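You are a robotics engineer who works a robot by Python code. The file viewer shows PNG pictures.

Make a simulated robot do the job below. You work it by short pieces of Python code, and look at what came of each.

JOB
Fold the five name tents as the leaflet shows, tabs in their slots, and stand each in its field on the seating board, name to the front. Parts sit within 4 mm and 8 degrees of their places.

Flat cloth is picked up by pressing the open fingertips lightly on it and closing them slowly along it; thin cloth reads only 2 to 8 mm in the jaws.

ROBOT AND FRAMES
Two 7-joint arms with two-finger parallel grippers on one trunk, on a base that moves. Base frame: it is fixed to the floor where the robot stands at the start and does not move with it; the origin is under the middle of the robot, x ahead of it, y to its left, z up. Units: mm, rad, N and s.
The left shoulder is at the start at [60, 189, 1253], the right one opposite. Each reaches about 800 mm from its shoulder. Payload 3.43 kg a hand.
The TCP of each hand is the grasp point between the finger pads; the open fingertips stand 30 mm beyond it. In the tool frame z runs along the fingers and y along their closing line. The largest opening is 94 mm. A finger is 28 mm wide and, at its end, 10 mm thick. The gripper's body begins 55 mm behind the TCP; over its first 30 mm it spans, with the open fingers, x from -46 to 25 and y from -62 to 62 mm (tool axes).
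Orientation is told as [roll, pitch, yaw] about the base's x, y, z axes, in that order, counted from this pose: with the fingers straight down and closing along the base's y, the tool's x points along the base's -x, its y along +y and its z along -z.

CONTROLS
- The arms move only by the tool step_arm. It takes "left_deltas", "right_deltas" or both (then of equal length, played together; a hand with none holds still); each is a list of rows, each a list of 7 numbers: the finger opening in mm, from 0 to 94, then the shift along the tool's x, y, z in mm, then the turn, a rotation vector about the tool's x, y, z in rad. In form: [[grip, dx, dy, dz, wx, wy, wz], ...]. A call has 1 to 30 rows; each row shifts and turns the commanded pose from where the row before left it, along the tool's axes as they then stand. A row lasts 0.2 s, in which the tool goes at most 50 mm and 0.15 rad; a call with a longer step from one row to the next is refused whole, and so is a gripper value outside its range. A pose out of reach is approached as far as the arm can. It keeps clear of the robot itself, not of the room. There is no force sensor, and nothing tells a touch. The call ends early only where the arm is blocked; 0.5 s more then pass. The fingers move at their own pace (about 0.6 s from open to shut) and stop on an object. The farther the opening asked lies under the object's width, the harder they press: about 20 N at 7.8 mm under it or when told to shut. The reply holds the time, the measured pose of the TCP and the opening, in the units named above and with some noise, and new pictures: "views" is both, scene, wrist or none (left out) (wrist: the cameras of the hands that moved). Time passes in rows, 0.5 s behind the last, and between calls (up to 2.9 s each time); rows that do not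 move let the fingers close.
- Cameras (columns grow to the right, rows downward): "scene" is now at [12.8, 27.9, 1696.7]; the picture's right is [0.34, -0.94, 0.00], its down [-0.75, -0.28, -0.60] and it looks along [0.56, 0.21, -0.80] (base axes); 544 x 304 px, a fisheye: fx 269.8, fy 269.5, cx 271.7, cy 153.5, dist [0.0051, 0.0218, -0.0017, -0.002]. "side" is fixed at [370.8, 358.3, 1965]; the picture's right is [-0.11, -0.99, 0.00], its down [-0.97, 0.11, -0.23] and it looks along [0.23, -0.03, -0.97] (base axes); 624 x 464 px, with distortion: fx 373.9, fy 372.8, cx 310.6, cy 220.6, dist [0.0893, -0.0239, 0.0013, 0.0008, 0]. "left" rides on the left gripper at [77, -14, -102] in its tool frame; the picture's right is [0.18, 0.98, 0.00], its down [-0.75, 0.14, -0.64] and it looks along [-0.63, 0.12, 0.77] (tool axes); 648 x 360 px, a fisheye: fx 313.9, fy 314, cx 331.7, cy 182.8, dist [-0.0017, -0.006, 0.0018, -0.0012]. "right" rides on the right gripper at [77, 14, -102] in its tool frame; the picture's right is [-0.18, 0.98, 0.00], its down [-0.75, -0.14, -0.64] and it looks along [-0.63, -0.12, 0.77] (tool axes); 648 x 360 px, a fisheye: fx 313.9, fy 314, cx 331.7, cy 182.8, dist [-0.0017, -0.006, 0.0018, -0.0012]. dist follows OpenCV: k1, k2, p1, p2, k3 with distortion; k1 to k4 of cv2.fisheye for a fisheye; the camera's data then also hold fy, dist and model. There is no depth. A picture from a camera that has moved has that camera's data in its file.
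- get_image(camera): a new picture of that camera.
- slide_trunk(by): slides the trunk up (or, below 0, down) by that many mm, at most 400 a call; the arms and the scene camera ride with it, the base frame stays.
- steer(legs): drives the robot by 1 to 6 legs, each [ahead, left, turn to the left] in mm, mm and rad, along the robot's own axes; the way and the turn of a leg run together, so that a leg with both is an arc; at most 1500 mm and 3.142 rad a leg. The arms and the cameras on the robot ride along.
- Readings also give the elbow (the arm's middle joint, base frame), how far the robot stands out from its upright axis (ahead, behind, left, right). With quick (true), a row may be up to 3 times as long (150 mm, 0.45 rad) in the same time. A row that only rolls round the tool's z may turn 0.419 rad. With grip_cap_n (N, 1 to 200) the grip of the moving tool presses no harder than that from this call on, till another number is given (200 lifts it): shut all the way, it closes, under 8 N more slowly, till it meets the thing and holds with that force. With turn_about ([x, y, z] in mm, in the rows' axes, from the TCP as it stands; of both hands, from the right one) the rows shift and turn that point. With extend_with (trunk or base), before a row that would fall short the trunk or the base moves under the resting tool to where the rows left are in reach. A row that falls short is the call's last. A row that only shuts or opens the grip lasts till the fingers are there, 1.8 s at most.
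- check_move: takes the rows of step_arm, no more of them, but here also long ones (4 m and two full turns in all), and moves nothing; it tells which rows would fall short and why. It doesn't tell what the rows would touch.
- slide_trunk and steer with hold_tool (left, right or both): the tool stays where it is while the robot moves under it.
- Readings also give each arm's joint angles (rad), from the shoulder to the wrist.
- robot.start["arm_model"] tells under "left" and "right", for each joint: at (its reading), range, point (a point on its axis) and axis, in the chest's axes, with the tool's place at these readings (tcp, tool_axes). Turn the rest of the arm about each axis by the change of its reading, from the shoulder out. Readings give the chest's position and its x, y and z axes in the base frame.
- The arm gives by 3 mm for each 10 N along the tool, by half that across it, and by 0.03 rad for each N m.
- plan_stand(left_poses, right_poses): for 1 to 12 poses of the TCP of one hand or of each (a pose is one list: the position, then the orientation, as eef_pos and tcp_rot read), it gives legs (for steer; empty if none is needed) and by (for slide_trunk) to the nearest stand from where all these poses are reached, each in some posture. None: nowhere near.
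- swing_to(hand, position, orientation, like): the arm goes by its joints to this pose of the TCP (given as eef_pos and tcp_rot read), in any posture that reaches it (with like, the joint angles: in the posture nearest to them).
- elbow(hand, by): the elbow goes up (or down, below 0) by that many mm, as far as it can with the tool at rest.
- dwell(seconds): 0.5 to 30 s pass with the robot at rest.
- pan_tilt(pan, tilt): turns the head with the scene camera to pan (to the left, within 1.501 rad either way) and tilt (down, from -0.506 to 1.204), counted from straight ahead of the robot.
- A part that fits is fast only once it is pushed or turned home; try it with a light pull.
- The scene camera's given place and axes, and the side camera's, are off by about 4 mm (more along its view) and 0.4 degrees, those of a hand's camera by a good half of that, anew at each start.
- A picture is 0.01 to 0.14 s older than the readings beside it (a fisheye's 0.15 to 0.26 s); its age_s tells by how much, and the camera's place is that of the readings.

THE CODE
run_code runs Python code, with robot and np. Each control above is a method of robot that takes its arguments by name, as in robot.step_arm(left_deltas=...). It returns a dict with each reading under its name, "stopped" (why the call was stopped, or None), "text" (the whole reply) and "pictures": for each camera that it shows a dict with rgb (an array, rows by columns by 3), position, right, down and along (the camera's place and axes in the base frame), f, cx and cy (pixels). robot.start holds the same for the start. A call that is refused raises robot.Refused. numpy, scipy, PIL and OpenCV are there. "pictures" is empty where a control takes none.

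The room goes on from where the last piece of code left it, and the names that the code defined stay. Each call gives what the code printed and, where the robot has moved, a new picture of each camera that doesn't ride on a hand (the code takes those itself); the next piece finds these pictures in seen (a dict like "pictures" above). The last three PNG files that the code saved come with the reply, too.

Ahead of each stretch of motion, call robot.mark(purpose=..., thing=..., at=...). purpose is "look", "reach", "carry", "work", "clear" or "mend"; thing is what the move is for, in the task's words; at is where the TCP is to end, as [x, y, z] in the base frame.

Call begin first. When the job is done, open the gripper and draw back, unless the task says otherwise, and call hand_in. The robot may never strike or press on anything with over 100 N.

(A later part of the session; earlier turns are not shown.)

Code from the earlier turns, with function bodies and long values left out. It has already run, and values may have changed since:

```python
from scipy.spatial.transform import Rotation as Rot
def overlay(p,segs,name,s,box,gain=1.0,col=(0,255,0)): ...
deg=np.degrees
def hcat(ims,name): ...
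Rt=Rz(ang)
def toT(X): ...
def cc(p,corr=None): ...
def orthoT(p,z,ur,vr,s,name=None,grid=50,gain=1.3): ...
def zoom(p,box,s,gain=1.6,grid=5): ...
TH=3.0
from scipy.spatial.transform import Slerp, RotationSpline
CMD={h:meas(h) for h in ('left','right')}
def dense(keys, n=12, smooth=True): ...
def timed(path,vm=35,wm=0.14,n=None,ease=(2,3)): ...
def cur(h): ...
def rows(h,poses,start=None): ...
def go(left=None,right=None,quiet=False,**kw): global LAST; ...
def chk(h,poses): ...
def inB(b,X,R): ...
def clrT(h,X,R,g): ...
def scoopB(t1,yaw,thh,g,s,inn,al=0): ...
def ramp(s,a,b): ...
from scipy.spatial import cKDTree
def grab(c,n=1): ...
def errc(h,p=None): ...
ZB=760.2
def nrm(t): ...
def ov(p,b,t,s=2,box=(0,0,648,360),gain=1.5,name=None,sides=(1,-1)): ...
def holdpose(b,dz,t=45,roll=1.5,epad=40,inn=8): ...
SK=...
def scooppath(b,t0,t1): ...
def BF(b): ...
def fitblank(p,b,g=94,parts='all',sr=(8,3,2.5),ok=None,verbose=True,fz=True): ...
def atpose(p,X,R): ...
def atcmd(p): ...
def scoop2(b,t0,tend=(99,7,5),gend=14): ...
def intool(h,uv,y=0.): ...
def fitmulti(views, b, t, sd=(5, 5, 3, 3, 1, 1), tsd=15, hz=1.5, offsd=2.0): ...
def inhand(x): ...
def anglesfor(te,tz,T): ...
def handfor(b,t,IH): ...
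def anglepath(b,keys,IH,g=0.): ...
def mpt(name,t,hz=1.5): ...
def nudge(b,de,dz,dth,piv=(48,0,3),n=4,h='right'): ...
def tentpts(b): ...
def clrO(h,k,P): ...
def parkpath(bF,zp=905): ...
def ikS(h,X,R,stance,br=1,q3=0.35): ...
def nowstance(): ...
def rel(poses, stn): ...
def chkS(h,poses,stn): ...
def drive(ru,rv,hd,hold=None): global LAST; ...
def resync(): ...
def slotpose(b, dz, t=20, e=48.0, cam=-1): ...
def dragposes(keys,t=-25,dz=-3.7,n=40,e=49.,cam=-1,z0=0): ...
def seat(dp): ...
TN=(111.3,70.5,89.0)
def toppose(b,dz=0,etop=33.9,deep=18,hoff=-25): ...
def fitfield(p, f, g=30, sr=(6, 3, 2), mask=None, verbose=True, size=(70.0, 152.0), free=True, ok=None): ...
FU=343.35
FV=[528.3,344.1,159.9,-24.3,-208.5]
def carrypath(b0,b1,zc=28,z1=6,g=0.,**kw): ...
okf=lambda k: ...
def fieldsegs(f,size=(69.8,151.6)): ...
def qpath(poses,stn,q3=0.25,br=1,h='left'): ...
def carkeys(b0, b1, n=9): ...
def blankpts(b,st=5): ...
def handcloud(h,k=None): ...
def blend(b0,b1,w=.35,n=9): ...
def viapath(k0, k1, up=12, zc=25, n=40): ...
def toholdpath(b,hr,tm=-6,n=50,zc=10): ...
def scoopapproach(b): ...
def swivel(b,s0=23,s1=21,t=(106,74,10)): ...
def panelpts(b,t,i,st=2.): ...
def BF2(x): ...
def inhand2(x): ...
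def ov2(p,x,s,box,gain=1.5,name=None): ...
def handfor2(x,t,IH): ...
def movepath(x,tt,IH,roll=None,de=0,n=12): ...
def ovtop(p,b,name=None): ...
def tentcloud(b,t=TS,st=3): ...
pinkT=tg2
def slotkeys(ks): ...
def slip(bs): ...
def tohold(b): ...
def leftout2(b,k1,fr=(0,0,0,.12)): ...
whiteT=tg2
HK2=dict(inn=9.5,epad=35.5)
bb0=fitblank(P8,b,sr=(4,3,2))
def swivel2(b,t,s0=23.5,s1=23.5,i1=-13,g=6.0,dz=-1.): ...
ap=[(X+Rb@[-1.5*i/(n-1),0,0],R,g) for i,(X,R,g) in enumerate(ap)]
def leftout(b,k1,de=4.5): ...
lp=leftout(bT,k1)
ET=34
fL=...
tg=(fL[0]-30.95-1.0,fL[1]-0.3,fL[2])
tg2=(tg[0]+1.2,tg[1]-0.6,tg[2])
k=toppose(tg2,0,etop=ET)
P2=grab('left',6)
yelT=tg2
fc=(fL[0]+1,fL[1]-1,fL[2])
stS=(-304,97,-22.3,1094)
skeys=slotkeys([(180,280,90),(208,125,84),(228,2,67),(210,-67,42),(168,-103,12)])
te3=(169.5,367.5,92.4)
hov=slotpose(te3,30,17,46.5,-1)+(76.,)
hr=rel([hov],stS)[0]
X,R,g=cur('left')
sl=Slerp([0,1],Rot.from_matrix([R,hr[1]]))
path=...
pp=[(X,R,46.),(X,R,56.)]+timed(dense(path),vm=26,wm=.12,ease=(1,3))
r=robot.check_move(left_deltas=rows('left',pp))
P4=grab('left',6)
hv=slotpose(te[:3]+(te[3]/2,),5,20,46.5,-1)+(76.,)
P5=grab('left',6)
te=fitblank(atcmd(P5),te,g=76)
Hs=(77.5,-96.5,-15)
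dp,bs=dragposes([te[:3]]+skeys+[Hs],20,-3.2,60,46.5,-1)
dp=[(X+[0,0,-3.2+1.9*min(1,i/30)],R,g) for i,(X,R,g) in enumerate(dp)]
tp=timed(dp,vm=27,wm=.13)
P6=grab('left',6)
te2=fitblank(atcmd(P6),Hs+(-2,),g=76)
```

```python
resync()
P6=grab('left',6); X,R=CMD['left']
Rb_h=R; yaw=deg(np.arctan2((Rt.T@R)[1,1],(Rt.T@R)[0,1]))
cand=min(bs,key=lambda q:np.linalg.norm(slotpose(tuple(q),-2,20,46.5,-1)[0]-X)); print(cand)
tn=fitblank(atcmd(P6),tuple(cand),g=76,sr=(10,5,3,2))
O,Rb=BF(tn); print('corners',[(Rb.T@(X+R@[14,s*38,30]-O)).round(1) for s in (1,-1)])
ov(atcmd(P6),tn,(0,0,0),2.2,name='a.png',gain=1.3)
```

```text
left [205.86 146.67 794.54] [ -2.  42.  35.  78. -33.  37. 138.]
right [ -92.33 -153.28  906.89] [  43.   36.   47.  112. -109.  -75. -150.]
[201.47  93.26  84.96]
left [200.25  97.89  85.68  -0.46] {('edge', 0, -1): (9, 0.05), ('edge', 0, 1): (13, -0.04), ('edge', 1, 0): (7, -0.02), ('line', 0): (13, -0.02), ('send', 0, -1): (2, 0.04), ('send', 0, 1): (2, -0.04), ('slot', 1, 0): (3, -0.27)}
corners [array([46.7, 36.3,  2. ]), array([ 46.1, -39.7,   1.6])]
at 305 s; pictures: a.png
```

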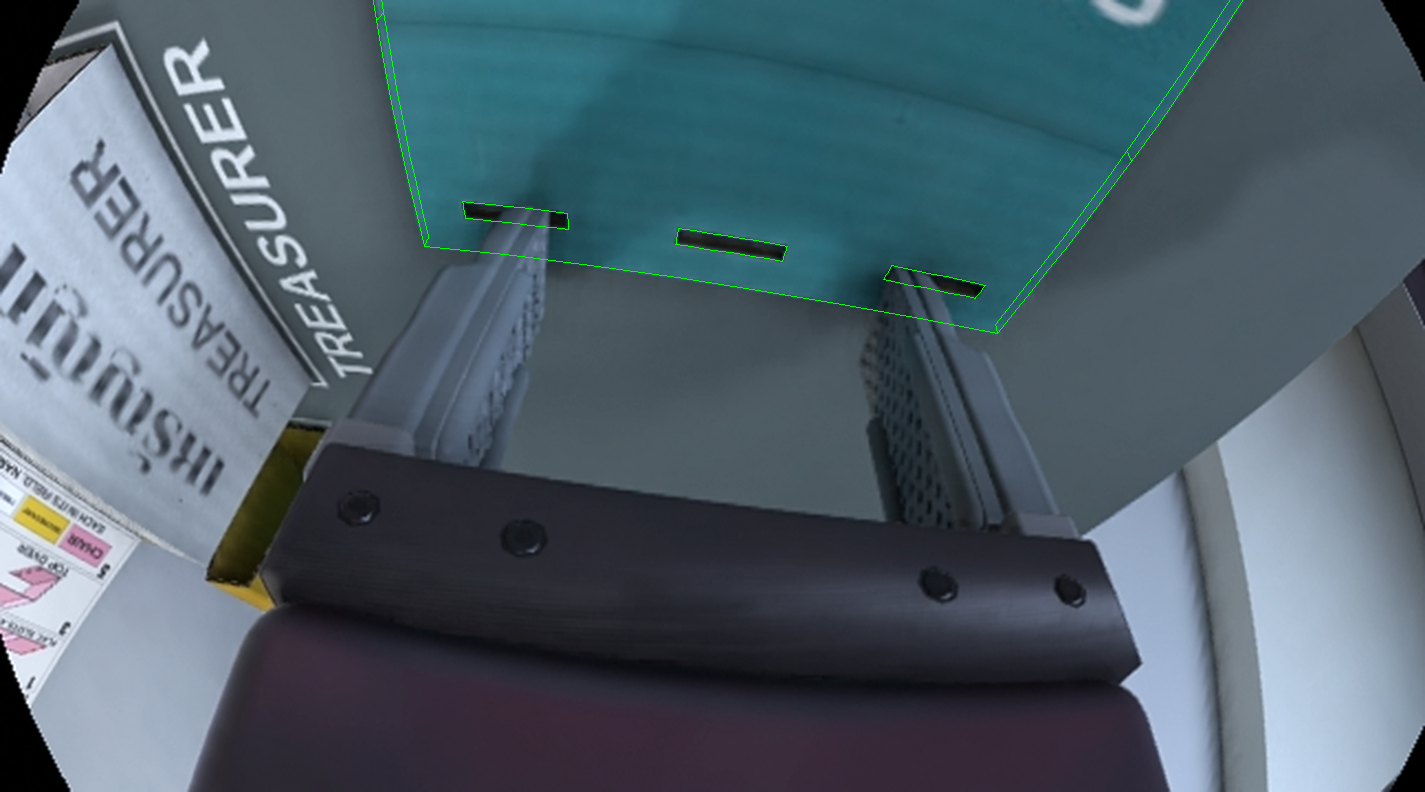

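```python
import inspect
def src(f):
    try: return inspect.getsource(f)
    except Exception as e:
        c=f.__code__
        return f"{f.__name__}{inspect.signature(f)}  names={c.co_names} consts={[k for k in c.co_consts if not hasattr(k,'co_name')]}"
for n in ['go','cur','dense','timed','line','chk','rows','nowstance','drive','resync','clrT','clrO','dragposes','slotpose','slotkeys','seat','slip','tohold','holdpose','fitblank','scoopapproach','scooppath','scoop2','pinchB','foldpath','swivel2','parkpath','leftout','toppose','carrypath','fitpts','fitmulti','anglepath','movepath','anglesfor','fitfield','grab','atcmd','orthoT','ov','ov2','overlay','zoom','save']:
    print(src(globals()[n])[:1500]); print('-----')
```

```text
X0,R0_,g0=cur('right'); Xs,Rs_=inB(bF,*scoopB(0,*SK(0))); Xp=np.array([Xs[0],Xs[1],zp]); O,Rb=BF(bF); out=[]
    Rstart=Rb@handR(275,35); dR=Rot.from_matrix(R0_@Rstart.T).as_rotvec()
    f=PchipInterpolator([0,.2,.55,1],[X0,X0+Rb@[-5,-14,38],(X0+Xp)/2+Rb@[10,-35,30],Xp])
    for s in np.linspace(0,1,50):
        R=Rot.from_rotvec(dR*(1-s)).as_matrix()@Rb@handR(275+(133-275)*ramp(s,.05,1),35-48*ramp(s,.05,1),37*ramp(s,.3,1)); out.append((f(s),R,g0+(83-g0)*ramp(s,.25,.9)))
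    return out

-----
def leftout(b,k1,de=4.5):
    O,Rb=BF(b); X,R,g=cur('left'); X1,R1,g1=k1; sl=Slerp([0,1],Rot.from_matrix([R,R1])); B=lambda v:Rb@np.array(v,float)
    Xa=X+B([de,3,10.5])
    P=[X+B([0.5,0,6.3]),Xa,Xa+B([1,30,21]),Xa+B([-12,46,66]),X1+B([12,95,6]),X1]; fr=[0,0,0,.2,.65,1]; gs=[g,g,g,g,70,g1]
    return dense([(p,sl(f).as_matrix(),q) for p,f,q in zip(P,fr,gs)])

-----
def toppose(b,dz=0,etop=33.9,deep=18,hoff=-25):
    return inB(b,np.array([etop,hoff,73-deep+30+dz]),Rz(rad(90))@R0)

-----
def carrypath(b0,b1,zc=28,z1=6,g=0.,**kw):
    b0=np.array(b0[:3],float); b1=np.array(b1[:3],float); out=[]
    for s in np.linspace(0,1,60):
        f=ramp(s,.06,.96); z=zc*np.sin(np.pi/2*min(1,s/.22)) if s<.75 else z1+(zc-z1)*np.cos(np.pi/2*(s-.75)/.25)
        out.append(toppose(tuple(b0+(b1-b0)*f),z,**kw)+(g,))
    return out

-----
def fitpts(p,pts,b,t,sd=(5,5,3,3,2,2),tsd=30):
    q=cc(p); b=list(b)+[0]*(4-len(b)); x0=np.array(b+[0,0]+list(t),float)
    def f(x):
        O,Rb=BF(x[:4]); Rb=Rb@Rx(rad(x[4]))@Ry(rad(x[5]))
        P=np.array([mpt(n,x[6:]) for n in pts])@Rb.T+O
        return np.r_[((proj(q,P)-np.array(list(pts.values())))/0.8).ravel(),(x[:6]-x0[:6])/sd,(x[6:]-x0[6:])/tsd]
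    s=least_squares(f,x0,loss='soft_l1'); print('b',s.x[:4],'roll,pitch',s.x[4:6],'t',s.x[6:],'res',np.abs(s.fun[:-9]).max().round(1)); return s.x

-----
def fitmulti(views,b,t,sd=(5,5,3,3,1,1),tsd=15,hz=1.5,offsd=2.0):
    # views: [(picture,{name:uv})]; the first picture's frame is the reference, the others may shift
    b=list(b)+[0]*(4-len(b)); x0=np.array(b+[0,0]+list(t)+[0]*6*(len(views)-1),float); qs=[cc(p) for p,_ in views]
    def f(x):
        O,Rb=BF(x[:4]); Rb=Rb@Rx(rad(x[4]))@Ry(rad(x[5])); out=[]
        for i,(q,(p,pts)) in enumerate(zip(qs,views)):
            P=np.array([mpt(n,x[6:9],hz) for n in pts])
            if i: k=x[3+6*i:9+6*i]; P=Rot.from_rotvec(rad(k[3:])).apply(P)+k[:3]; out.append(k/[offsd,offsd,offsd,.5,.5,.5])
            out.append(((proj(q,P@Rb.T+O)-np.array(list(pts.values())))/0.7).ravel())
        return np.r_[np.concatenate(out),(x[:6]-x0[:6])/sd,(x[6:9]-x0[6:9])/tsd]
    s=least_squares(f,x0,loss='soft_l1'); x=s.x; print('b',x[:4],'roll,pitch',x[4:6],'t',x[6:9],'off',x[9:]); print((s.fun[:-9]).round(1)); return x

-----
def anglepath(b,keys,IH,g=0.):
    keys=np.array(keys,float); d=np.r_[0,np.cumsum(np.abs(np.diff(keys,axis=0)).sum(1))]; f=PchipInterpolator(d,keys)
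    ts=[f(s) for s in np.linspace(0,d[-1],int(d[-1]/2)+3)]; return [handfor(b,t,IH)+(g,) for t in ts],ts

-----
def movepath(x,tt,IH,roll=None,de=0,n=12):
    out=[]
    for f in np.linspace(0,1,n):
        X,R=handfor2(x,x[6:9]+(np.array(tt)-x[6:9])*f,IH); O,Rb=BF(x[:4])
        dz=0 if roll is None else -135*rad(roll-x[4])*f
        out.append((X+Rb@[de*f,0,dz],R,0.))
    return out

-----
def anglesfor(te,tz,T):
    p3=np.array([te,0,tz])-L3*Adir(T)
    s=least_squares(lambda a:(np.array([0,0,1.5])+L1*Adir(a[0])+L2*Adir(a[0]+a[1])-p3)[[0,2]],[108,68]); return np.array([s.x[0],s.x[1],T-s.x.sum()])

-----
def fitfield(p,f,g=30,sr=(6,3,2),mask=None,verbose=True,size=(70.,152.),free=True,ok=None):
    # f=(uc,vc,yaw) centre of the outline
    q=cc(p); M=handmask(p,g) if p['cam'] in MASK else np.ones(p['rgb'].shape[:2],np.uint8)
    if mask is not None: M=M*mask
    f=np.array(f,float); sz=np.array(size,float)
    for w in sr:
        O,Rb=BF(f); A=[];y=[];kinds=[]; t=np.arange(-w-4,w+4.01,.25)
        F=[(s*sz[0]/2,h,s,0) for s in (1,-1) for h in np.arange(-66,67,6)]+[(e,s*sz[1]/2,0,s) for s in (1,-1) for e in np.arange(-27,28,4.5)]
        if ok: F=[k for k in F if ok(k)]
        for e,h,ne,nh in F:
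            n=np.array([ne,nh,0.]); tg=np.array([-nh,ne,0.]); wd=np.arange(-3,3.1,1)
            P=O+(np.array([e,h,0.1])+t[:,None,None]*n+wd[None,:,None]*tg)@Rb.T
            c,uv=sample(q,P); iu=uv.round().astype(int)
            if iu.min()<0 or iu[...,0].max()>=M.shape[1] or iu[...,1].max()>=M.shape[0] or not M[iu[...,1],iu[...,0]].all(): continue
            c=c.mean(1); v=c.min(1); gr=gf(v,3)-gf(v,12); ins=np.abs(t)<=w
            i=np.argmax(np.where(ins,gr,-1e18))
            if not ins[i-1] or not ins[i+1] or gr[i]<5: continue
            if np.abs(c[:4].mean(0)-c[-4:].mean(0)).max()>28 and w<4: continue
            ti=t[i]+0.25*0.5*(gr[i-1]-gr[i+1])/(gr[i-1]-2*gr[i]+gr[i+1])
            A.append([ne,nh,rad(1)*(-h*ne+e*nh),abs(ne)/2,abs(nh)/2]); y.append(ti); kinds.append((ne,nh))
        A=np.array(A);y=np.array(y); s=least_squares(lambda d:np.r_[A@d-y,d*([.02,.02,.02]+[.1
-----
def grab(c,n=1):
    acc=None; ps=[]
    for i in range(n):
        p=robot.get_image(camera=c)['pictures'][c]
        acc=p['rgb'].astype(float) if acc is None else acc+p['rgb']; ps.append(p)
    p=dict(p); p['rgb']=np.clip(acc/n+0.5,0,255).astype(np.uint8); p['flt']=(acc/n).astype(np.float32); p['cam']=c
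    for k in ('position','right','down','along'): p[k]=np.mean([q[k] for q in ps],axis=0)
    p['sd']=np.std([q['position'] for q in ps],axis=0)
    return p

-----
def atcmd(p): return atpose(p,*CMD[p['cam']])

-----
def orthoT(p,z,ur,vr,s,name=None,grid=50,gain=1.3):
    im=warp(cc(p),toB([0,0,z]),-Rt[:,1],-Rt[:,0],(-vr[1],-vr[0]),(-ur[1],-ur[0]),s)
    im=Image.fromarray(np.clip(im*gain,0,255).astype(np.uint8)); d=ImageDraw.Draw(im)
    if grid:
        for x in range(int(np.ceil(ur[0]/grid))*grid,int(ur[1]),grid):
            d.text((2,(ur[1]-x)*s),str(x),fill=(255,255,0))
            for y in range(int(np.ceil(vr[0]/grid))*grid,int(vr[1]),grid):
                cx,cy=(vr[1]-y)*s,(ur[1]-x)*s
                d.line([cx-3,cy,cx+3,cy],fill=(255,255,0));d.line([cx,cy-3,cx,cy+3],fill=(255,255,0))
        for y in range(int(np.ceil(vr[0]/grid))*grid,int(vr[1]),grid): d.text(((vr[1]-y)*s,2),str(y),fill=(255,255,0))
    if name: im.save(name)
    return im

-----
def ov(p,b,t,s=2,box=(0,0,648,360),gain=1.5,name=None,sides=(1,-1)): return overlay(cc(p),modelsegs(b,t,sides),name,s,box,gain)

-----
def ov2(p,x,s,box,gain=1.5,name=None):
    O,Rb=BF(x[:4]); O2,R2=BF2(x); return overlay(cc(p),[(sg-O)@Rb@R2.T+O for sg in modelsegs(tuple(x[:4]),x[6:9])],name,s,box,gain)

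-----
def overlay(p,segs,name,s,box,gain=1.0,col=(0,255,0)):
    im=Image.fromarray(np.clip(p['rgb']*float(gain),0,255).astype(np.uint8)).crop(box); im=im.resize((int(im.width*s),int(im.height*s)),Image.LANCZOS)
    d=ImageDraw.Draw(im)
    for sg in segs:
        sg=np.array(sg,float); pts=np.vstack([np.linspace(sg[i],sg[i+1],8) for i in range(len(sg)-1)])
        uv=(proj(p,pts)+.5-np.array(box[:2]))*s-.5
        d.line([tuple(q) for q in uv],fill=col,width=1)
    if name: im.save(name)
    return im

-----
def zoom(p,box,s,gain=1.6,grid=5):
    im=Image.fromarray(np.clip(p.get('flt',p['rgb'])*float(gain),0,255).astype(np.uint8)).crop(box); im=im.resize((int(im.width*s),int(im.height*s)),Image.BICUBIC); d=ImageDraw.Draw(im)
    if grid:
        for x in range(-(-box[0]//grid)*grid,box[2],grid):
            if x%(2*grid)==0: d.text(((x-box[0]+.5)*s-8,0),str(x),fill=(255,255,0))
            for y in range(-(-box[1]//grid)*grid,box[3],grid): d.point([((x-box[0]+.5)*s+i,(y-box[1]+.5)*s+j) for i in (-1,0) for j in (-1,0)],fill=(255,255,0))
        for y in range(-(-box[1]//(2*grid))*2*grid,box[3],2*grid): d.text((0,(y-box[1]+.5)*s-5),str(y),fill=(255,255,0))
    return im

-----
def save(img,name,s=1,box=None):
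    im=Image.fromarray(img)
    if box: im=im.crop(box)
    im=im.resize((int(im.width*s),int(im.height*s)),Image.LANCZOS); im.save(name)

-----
at 305 s; pictures: none, as the robot has not moved
```

```python
Pq=grab('left',6); Sq=grab('side',6)
tn2=fitblank(atcmd(Pq),tn,g=76)
print(tn2)
orthoT(Sq,ZB,(-120,460),(-330,420),1.4,'a.png')
ov(atcmd(Pq),tn2,(0,0,0),s=2,name='b.png')
dp,bs=dragposes([tuple(tn[:3])]+skeys[2:]+[Hs],20,-3.2,50,46.5,-1,z0=-0.4)
print(toT(dp[0][0]),toT(CMD['left'][0]), deg(Rot.from_matrix(dp[0][1]@CMD['left'][1].T).as_rotvec()))
slip(bs[::5])
tp=timed(dp,vm=16,wm=.1); print(len(tp)); chk('left',tp)
print(nowstance())
```

```text
left [200.27  97.93  85.7   -0.53] {('edge', 0, -1): (8, 0.0), ('edge', 0, 1): (12, 0.03), ('edge', 1, 0): (7, -0.0), ('line', 0): (12, 0.02), ('send', 0, -1): (2, 0.0), ('send', 0, 1): (2, -0.01), ('slot', 1, 0): (3, -0.26)}
(np.float64(200.27039008410068), np.float64(97.9292036027948), np.float64(85.70481129767927), np.float64(-0.5258863449493645))
[203.98 147.15 792.58] [205.86 146.67 794.54] [-0.42 -0.33  0.49]
 R [1046.  457.  303.  231.  174.  124.  105.  102.   92.] 
 across/along [-0.3 -0.3 -0.4 -0.6 -0.4 -0.3 -0.2 -0.3 -0.2]
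27
left every row is in reach
(np.float64(-303.62268707336887), np.float64(96.3301682141259), np.float64(-22.348720661148644), np.float64(1098.1))
at 305 s; pictures: scene, side, a.png, b.png
```

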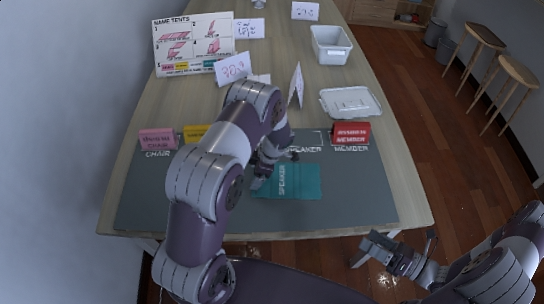

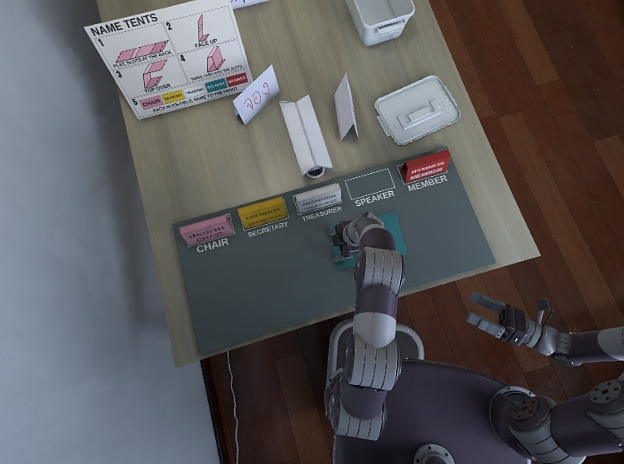

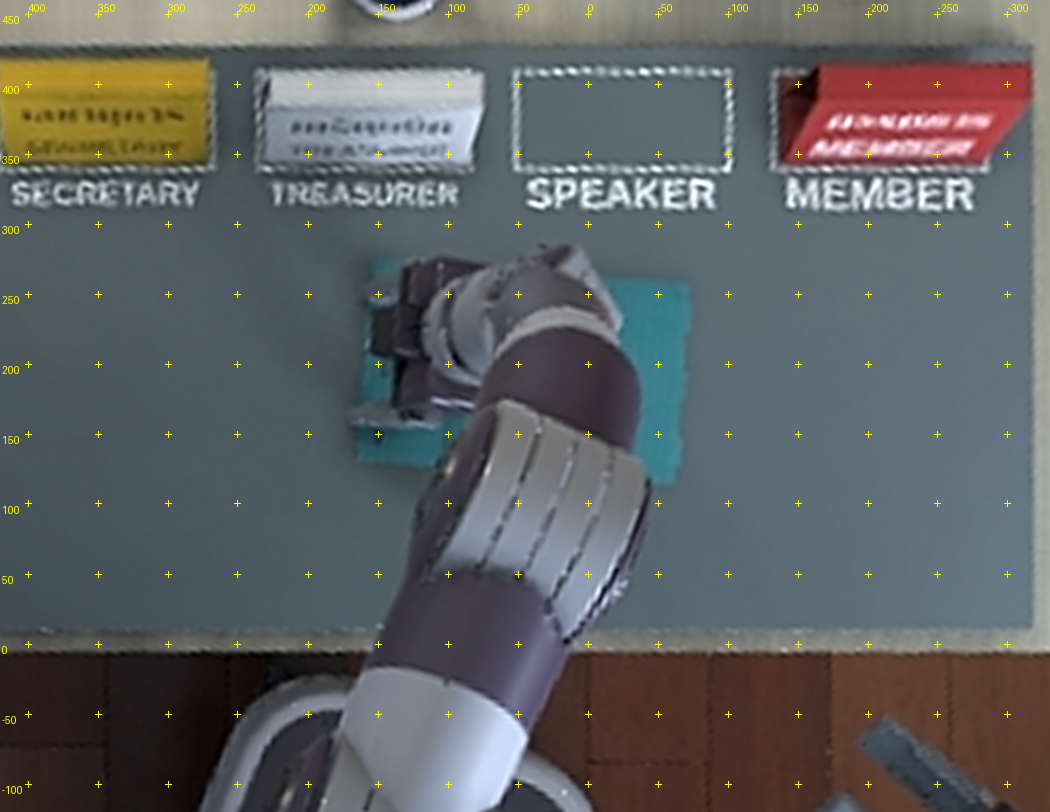

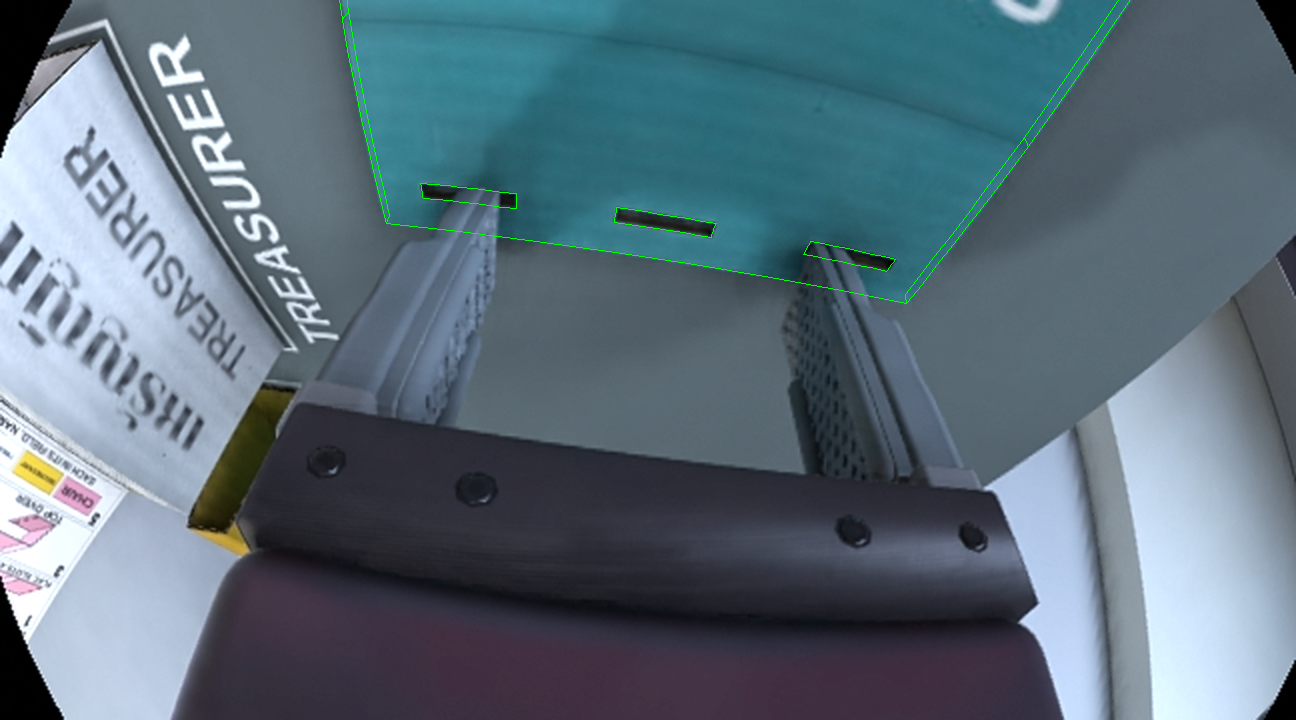

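```python
X,R,g=cur('left'); d0=X-dp[0][0]; d0[2]=0
n=len(dp); dp2=[(P+d0*(1-ramp(i/(n-1),0,.4)),Q,gg) for i,(P,Q,gg) in enumerate(dp)]
tp=[(dp2[0][0],dp2[0][1],76.)]+timed(dp2,vm=16,wm=.1,ease=(2,3))
print(len(tp))
robot.mark(purpose="carry",thing="teal SPEAKER name tent (flat), slid to the board's front edge",at=tp[-1][0].tolist())
ok=go(left=tp)
P7=grab('left',6)
b=fitblank(atcmd(P7),Hs,g=76); print(b)
ov(atcmd(P7),b,(0,0,0),s=1.5,name='b.png')
```

```text
28
left at [ 124.47 -110.04  794.8 ] err [-0.75 -0.75  2.22] [-0.06 -0.22  0.24] w 75.8 q [-33.  41.  38.  76. -55.  16.  92.] t 310.4
left [ 78.22 -95.01 -15.08  -2.04] {('edge', 0, -1): (8, 0.0), ('edge', 0, 1): (13, 0.02), ('edge', 1, 0): (7, -0.26), ('line', 0): (12, 0.22), ('send', 0, -1): (2, -0.02), ('send', 0, 1): (2, 0.01), ('slot', 1, 0): (3, -0.26)}
(np.float64(78.2182258339782), np.float64(-95.01092111199519), np.float64(-15.080610415917567), np.float64(-2.040727885400315))
at 310 s; pictures: scene, side, b.png
```

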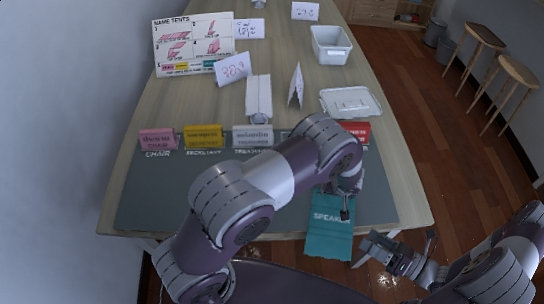

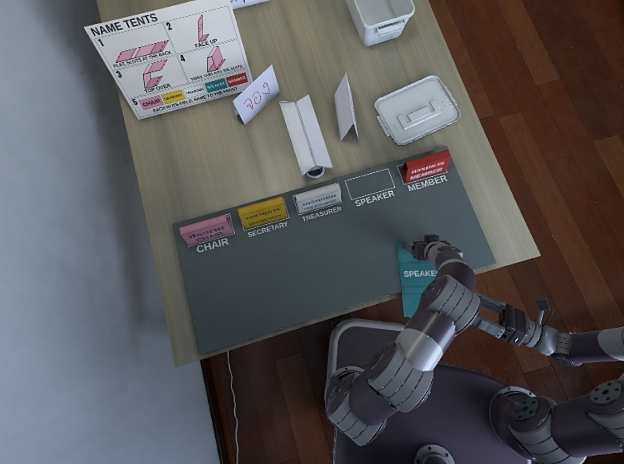

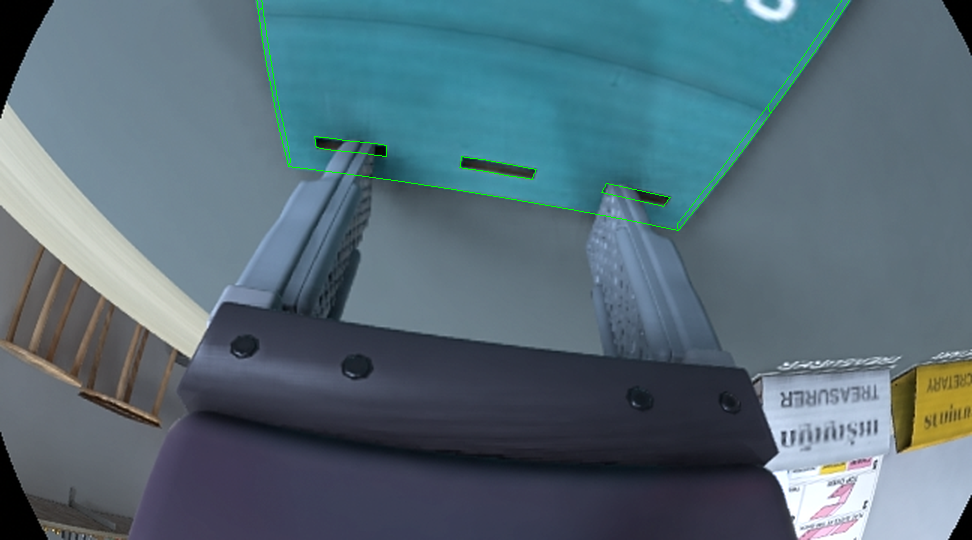

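```python
b=(77.6,-95.6,-15.0,0.)
pp=tohold(b)
print(len(pp),[round(clrT('left',*k),1) for k in pp])
chk('left',pp)
print([toT(k[0]).round().tolist() for k in pp[::3]])
```

```text
18 [np.float64(1.4), np.float64(8.1), np.float64(15.2), np.float64(20.2), np.float64(24.4), np.float64(24.5), np.float64(22.7), np.float64(19.9), np.float64(17.0), np.float64(14.5), np.float64(12.7), np.float64(11.9), np.float64(12.3), np.float64(13.4), np.float64(10.6), np.float64(8.2), np.float64(7.8), np.float64(7.9)]
left every row is in reach
[[125.0, -109.0, 798.0], [138.0, -94.0, 815.0], [156.0, -71.0, 823.0], [168.0, -56.0, 822.0], [175.0, -48.0, 820.0], [176.0, -46.0, 808.0]]
at 310 s; pictures: scene, side
```

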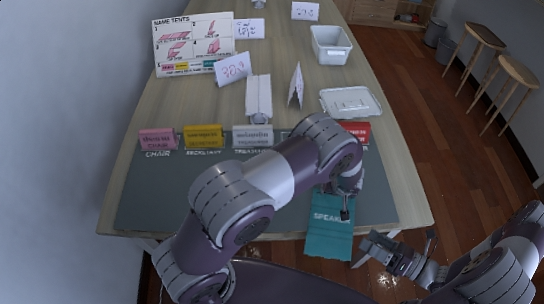

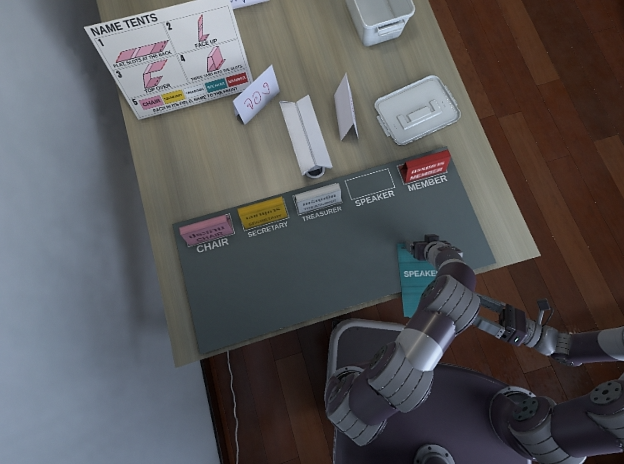

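```python
pp2=[(X+[0,0,[2.5,2,1][i] if i<3 else 0],R,g) for i,(X,R,g) in enumerate(pp)]
robot.mark(purpose="reach",thing="base panel of the teal SPEAKER name tent, to hold it down",at=pp2[-1][0].tolist())
ok=go(left=pp2)
P7=grab('left',6); R8=grab('right',6)
bL=fitblank(atcmd(P7),b); bRr=fitblank(atcmd(R8),b,g=83)
hcat([ov(atcmd(P7),bL,(0,0,0),s=1.3),ov(atcmd(R8),bRr,(0,0,0),s=1.3)],'b.png')
```

```text
left at [175.59 -44.96 803.7 ] err [-0.89  1.02  0.02] [-0.22 -0.15  0.06] w 92.9 q [ 1. 54. 23. 83. 79. 46. 25.] t 314.9
left [ 78.36 -95.54 -14.9    0.86] {('edge', 0, -1): (20, -0.24), ('edge', 0, 1): (20, -0.13), ('edge', 1, 0): (14, 0.0), ('line', -74.6): (17, -0.0), ('line', -96.5): (17, -0.25), ('line', 0): (12, 0.5), ('send', 0, -1): (6, 0.27), ('send', 0, 1): (4, -0.02), ('slot', 1, 0): (8, -0.25)}
right [ 76.89 -95.75 -14.93   1.61] {('edge', 0, -1): (21, -0.02), ('edge', 0, 1): (24, -0.01), ('edge', 1, 0): (17, -0.0), ('line', -74.6): (2, -0.36), ('line', -96.5): (1, -0.21), ('line', 0): (17, 0.0), ('send', 0, -1): (6, 0.02), ('send', 0, 1): (6, 0.25), ('slot', 1, 0): (9, -0.0)}
at 315 s; pictures: scene, side, b.png
```

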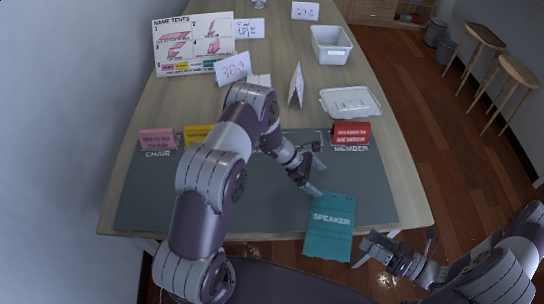

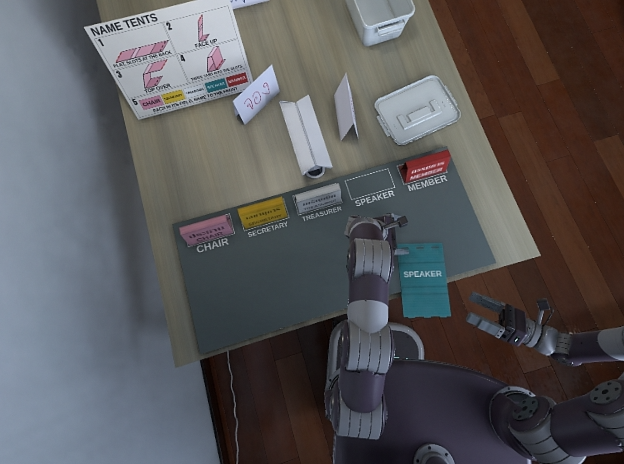

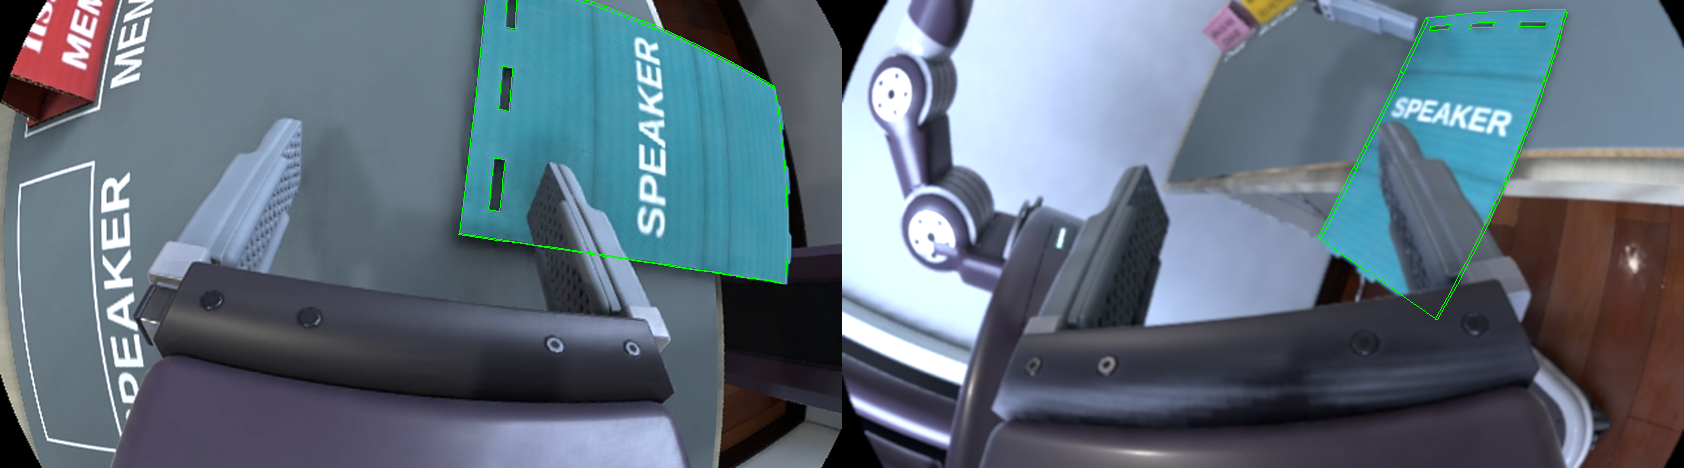

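```python
for n in ['bb0','bb','b2','b3','bR','bT','bF']:
    print(n,np.round(globals().get(n),2))
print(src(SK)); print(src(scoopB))
print([toT(k[0]).round(1).tolist() for k in (lp[0],lp[-1])], toT(ap[-1][0]))
bm=(np.array(bL)+np.array(bRr))/2; print(bm)
for dz in (0,bm[3]):
    print(dz,toT(inB(tuple(bm[:3])+(dz,),*scoopB(-7,*SK(0)))[0]))
```

```text
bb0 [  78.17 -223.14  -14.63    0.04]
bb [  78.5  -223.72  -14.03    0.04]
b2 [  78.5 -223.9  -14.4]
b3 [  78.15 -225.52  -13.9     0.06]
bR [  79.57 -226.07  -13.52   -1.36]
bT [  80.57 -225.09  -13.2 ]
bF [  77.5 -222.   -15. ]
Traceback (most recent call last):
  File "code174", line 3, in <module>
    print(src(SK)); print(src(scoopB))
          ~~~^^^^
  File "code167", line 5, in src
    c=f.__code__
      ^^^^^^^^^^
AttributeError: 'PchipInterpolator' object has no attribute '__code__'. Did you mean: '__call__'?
at 315 s; pictures: none, as the robot has not moved
```

```python
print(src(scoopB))
print('old ap end',toT(ap[-1][0]), 'model dz0',toT(inB(tuple(bb0[:3]),*scoopB(-7,*SK(0)))[0]))
bm=(np.array(bL)+np.array(bRr))/2; print(bm)
b=tuple(bm[:3])
ap=timed(scoopapproach(b),vm=30,ease=(1,1))
lp=[holdpose(tuple(bL[:3])+(bL[3]*0.5,),z,**HK2)+(94.,) for z in (5,2,-1,-3.5,-6,-7.8)]
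print(len(ap),[toT(k[0]).round().tolist() for k in ap])
print([round(float(clrT('right',*k)),1) for k in ap])
print(toT(CMD['left'][0]),[toT(k[0]).round(1).tolist() for k in lp])
sp=timed(scooppath(b,-7,45),vm=14,wm=.1,ease=(1,1))
chk('right',ap+sp)
print([round(float(clrT('right',*k)),1) for k in sp])
```

```text
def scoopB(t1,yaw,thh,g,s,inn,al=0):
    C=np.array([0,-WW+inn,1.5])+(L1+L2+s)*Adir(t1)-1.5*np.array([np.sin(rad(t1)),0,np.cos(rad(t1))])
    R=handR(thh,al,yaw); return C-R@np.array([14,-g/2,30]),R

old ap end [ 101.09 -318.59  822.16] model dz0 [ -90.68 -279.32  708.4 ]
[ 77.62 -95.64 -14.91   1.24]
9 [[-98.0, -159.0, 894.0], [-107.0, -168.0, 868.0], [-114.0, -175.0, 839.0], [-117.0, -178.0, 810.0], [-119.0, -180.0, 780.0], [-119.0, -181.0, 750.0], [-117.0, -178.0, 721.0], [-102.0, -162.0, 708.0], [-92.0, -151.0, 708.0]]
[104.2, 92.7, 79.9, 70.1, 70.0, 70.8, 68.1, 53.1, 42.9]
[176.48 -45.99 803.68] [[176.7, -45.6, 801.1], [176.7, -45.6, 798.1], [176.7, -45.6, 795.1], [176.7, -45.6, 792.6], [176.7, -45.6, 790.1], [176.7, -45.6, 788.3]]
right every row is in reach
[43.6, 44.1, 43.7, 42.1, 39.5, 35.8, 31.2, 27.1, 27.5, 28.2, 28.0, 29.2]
at 315 s; pictures: scene, side
```

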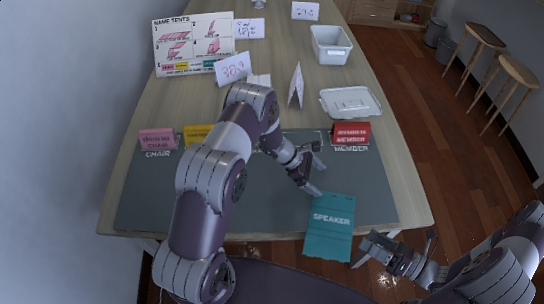

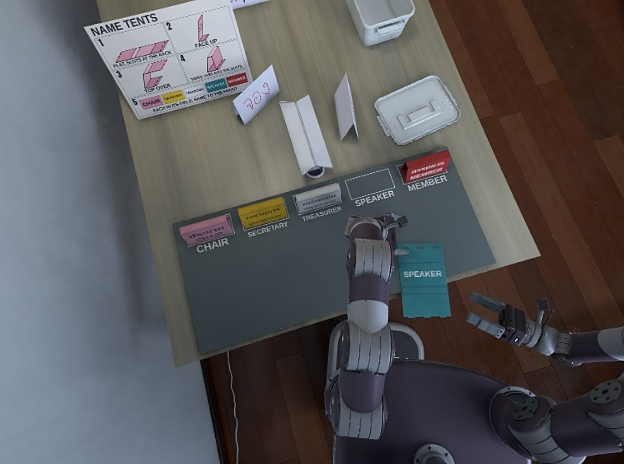

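```python
robot.mark(purpose="reach",thing="overhanging tab end of the teal SPEAKER name tent; left finger holds its base down",at=ap[-1][0].tolist())
ok=go(left=lp,right=ap)
P9=grab('left',6); R9=grab('right',4)
bb0=fitblank(P9,b,parts='base')
hcat([ov(P9,bb0,(0,0,0),s=1.3),ov(atcmd(R9),b,(0,0,0),s=1.3)],'b.png')
```

```text
left at [176.88 -43.47 793.5 ] err [0.22 2.15 5.19] [-0.37  1.2  -0.1 ] w 92.9 q [ 1. 57. 22. 81. 77. 47. 27.] t 317.3
right at [ -91.01 -150.48  707.6 ] err [ 0.5   0.49 -0.8 ] [-0.06 -0.08  0.25] w 83.2 q [  43.   79.   46.   73. -108.  -74. -153.] t 317.3
left [ 76.25 -94.8  -14.92  -0.56] {('edge', 0, 1): (4, -0.01), ('edge', 1, 0): (13, 0.0), ('send', 0, -1): (6, 0.07), ('send', 0, 1): (4, 0.18), ('slot', 1, 0): (7, -0.02)}
at 317 s; pictures: scene, side, b.png
```

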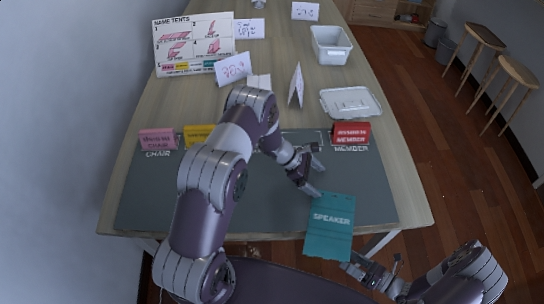

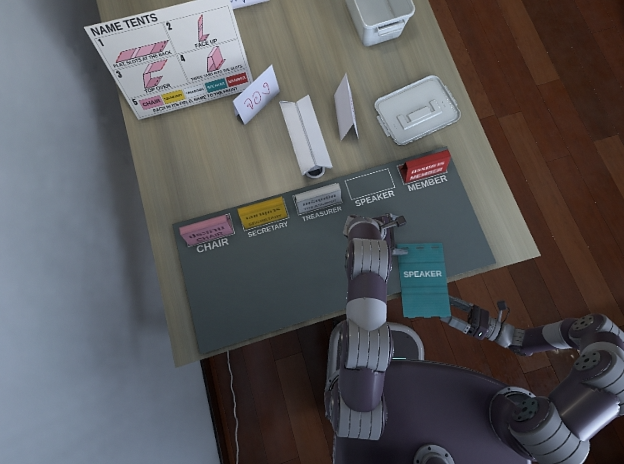

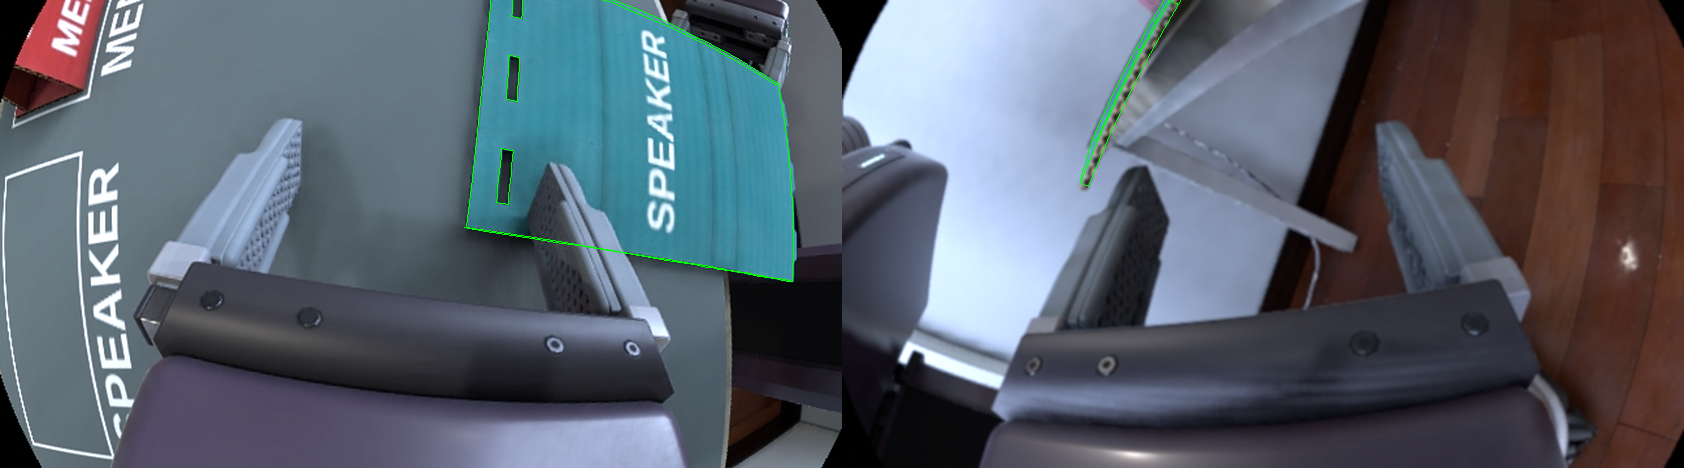

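```python
robot.mark(purpose="work",thing="fold the name face of the teal SPEAKER name tent up",at=sp[-1][0].tolist())
ok=go(right=sp)
P9=grab('left',6); R9=grab('right',4)
bb=fitblank(P9,bb0,parts='base',fz=False)
hcat([ov(P9,bb,(45,0,0),s=1.3),ov(atcmd(R9),b,(45,0,0),s=1.3)],'b.png')
```

```text
right at [ -49.82 -163.19  836.5 ] err [-0.38  0.48  0.08] [ 0.05  0.18 -0.04] w 83.2 q [  35.   50.   49.   94. -101.  -77. -153.] t 320.1
left [ 76.77 -95.02 -14.53  -0.56] {('edge', 0, 1): (4, 0.0), ('edge', 1, 0): (13, -0.01), ('send', 0, -1): (6, 0.0), ('send', 0, 1): (4, -0.0), ('slot', 1, 0): (7, -0.01)}
at 320 s; pictures: scene, side, b.png
```

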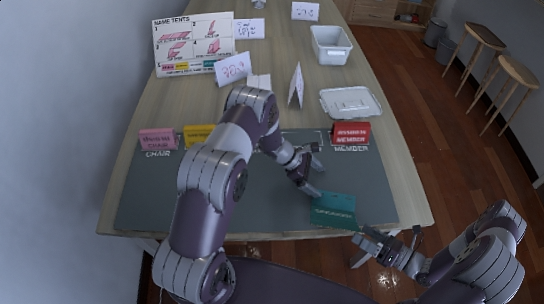

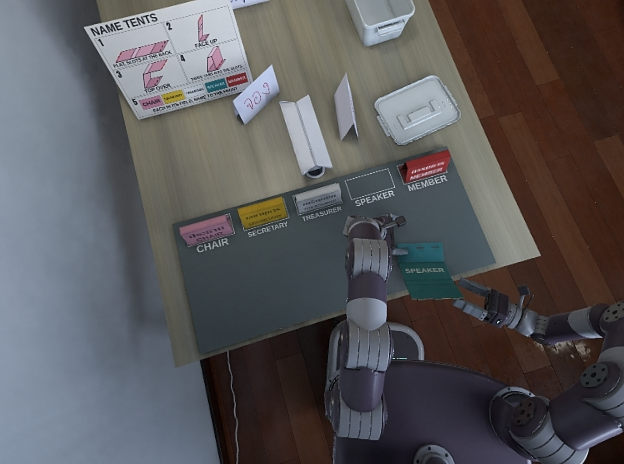

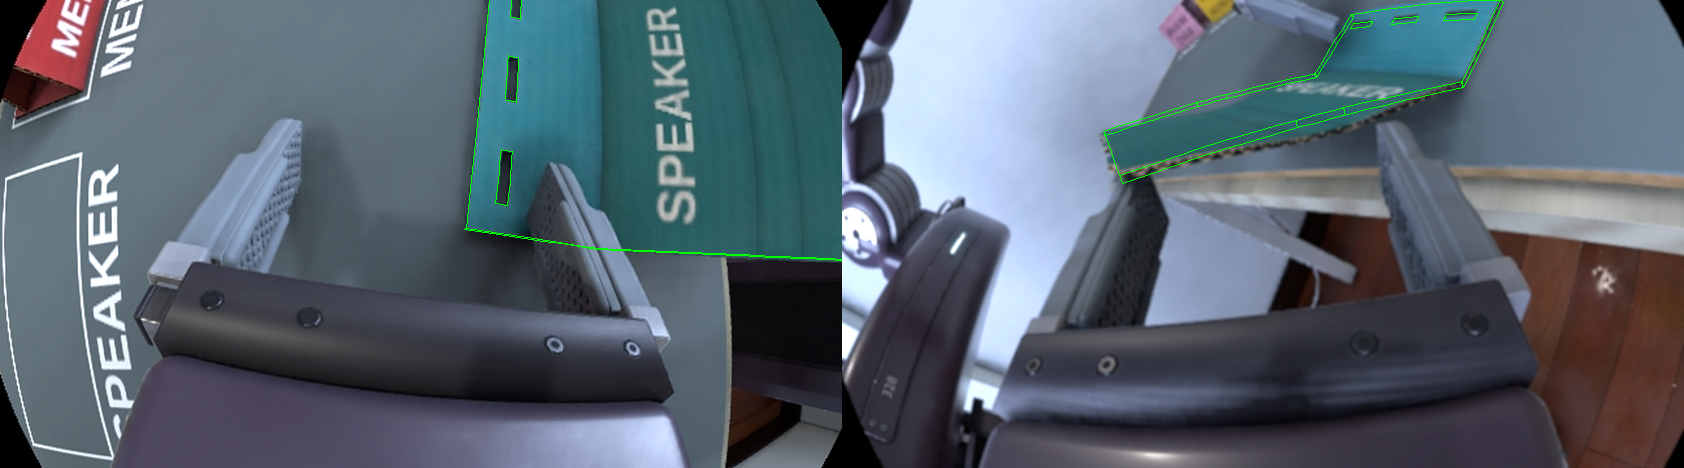

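```python
b2=tuple(np.array(b)+[0.6,0,0.3])
s2=timed(dense([cur('right')]+scoop2(b2,50)[::4],n=3),vm=14,wm=.11,ease=(1,3))
print(len(s2),toT(s2[-1][0]),s2[-1][2],toT(scoop2(b2,50)[-1][0]))
chk('right',s2)
robot.mark(purpose="work",thing="fold the name face of the teal SPEAKER name tent upright",at=s2[-1][0].tolist())
ok=go(right=s2)
Ra=grab('right',6); Pa=grab('left',6)
bb=fitblank(Pa,bb,parts='base',fz=False)
ov(atcmd(Ra),b2,(98,4.5,3),s=2,name='a.png')
hcat([zoom(Ra,(400,120,500,220),7),zoom(Ra,(255,0,355,100),7)],'b.png')
```

```text
14 [  84.33 -176.5   878.84] 14.0 [  84.33 -176.5   878.84]
right every row is in reach
right at [  83.82 -176.72  878.1 ] err [-0.5  -0.22 -0.74] [ 0.03  0.01 -0.  ] w 14.5 q [  15.   68.   27.   60. -111. -100. -136.] t 323.5
left [ 77.36 -95.96 -13.65  -0.56] {('edge', 0, 1): (4, 0.0), ('edge', 1, 0): (11, 0.03), ('send', 0, -1): (6, 0.0), ('send', 0, 1): (4, -0.0), ('slot', 1, 0): (7, -0.22)}
at 324 s; pictures: scene, side, a.png, b.png
```

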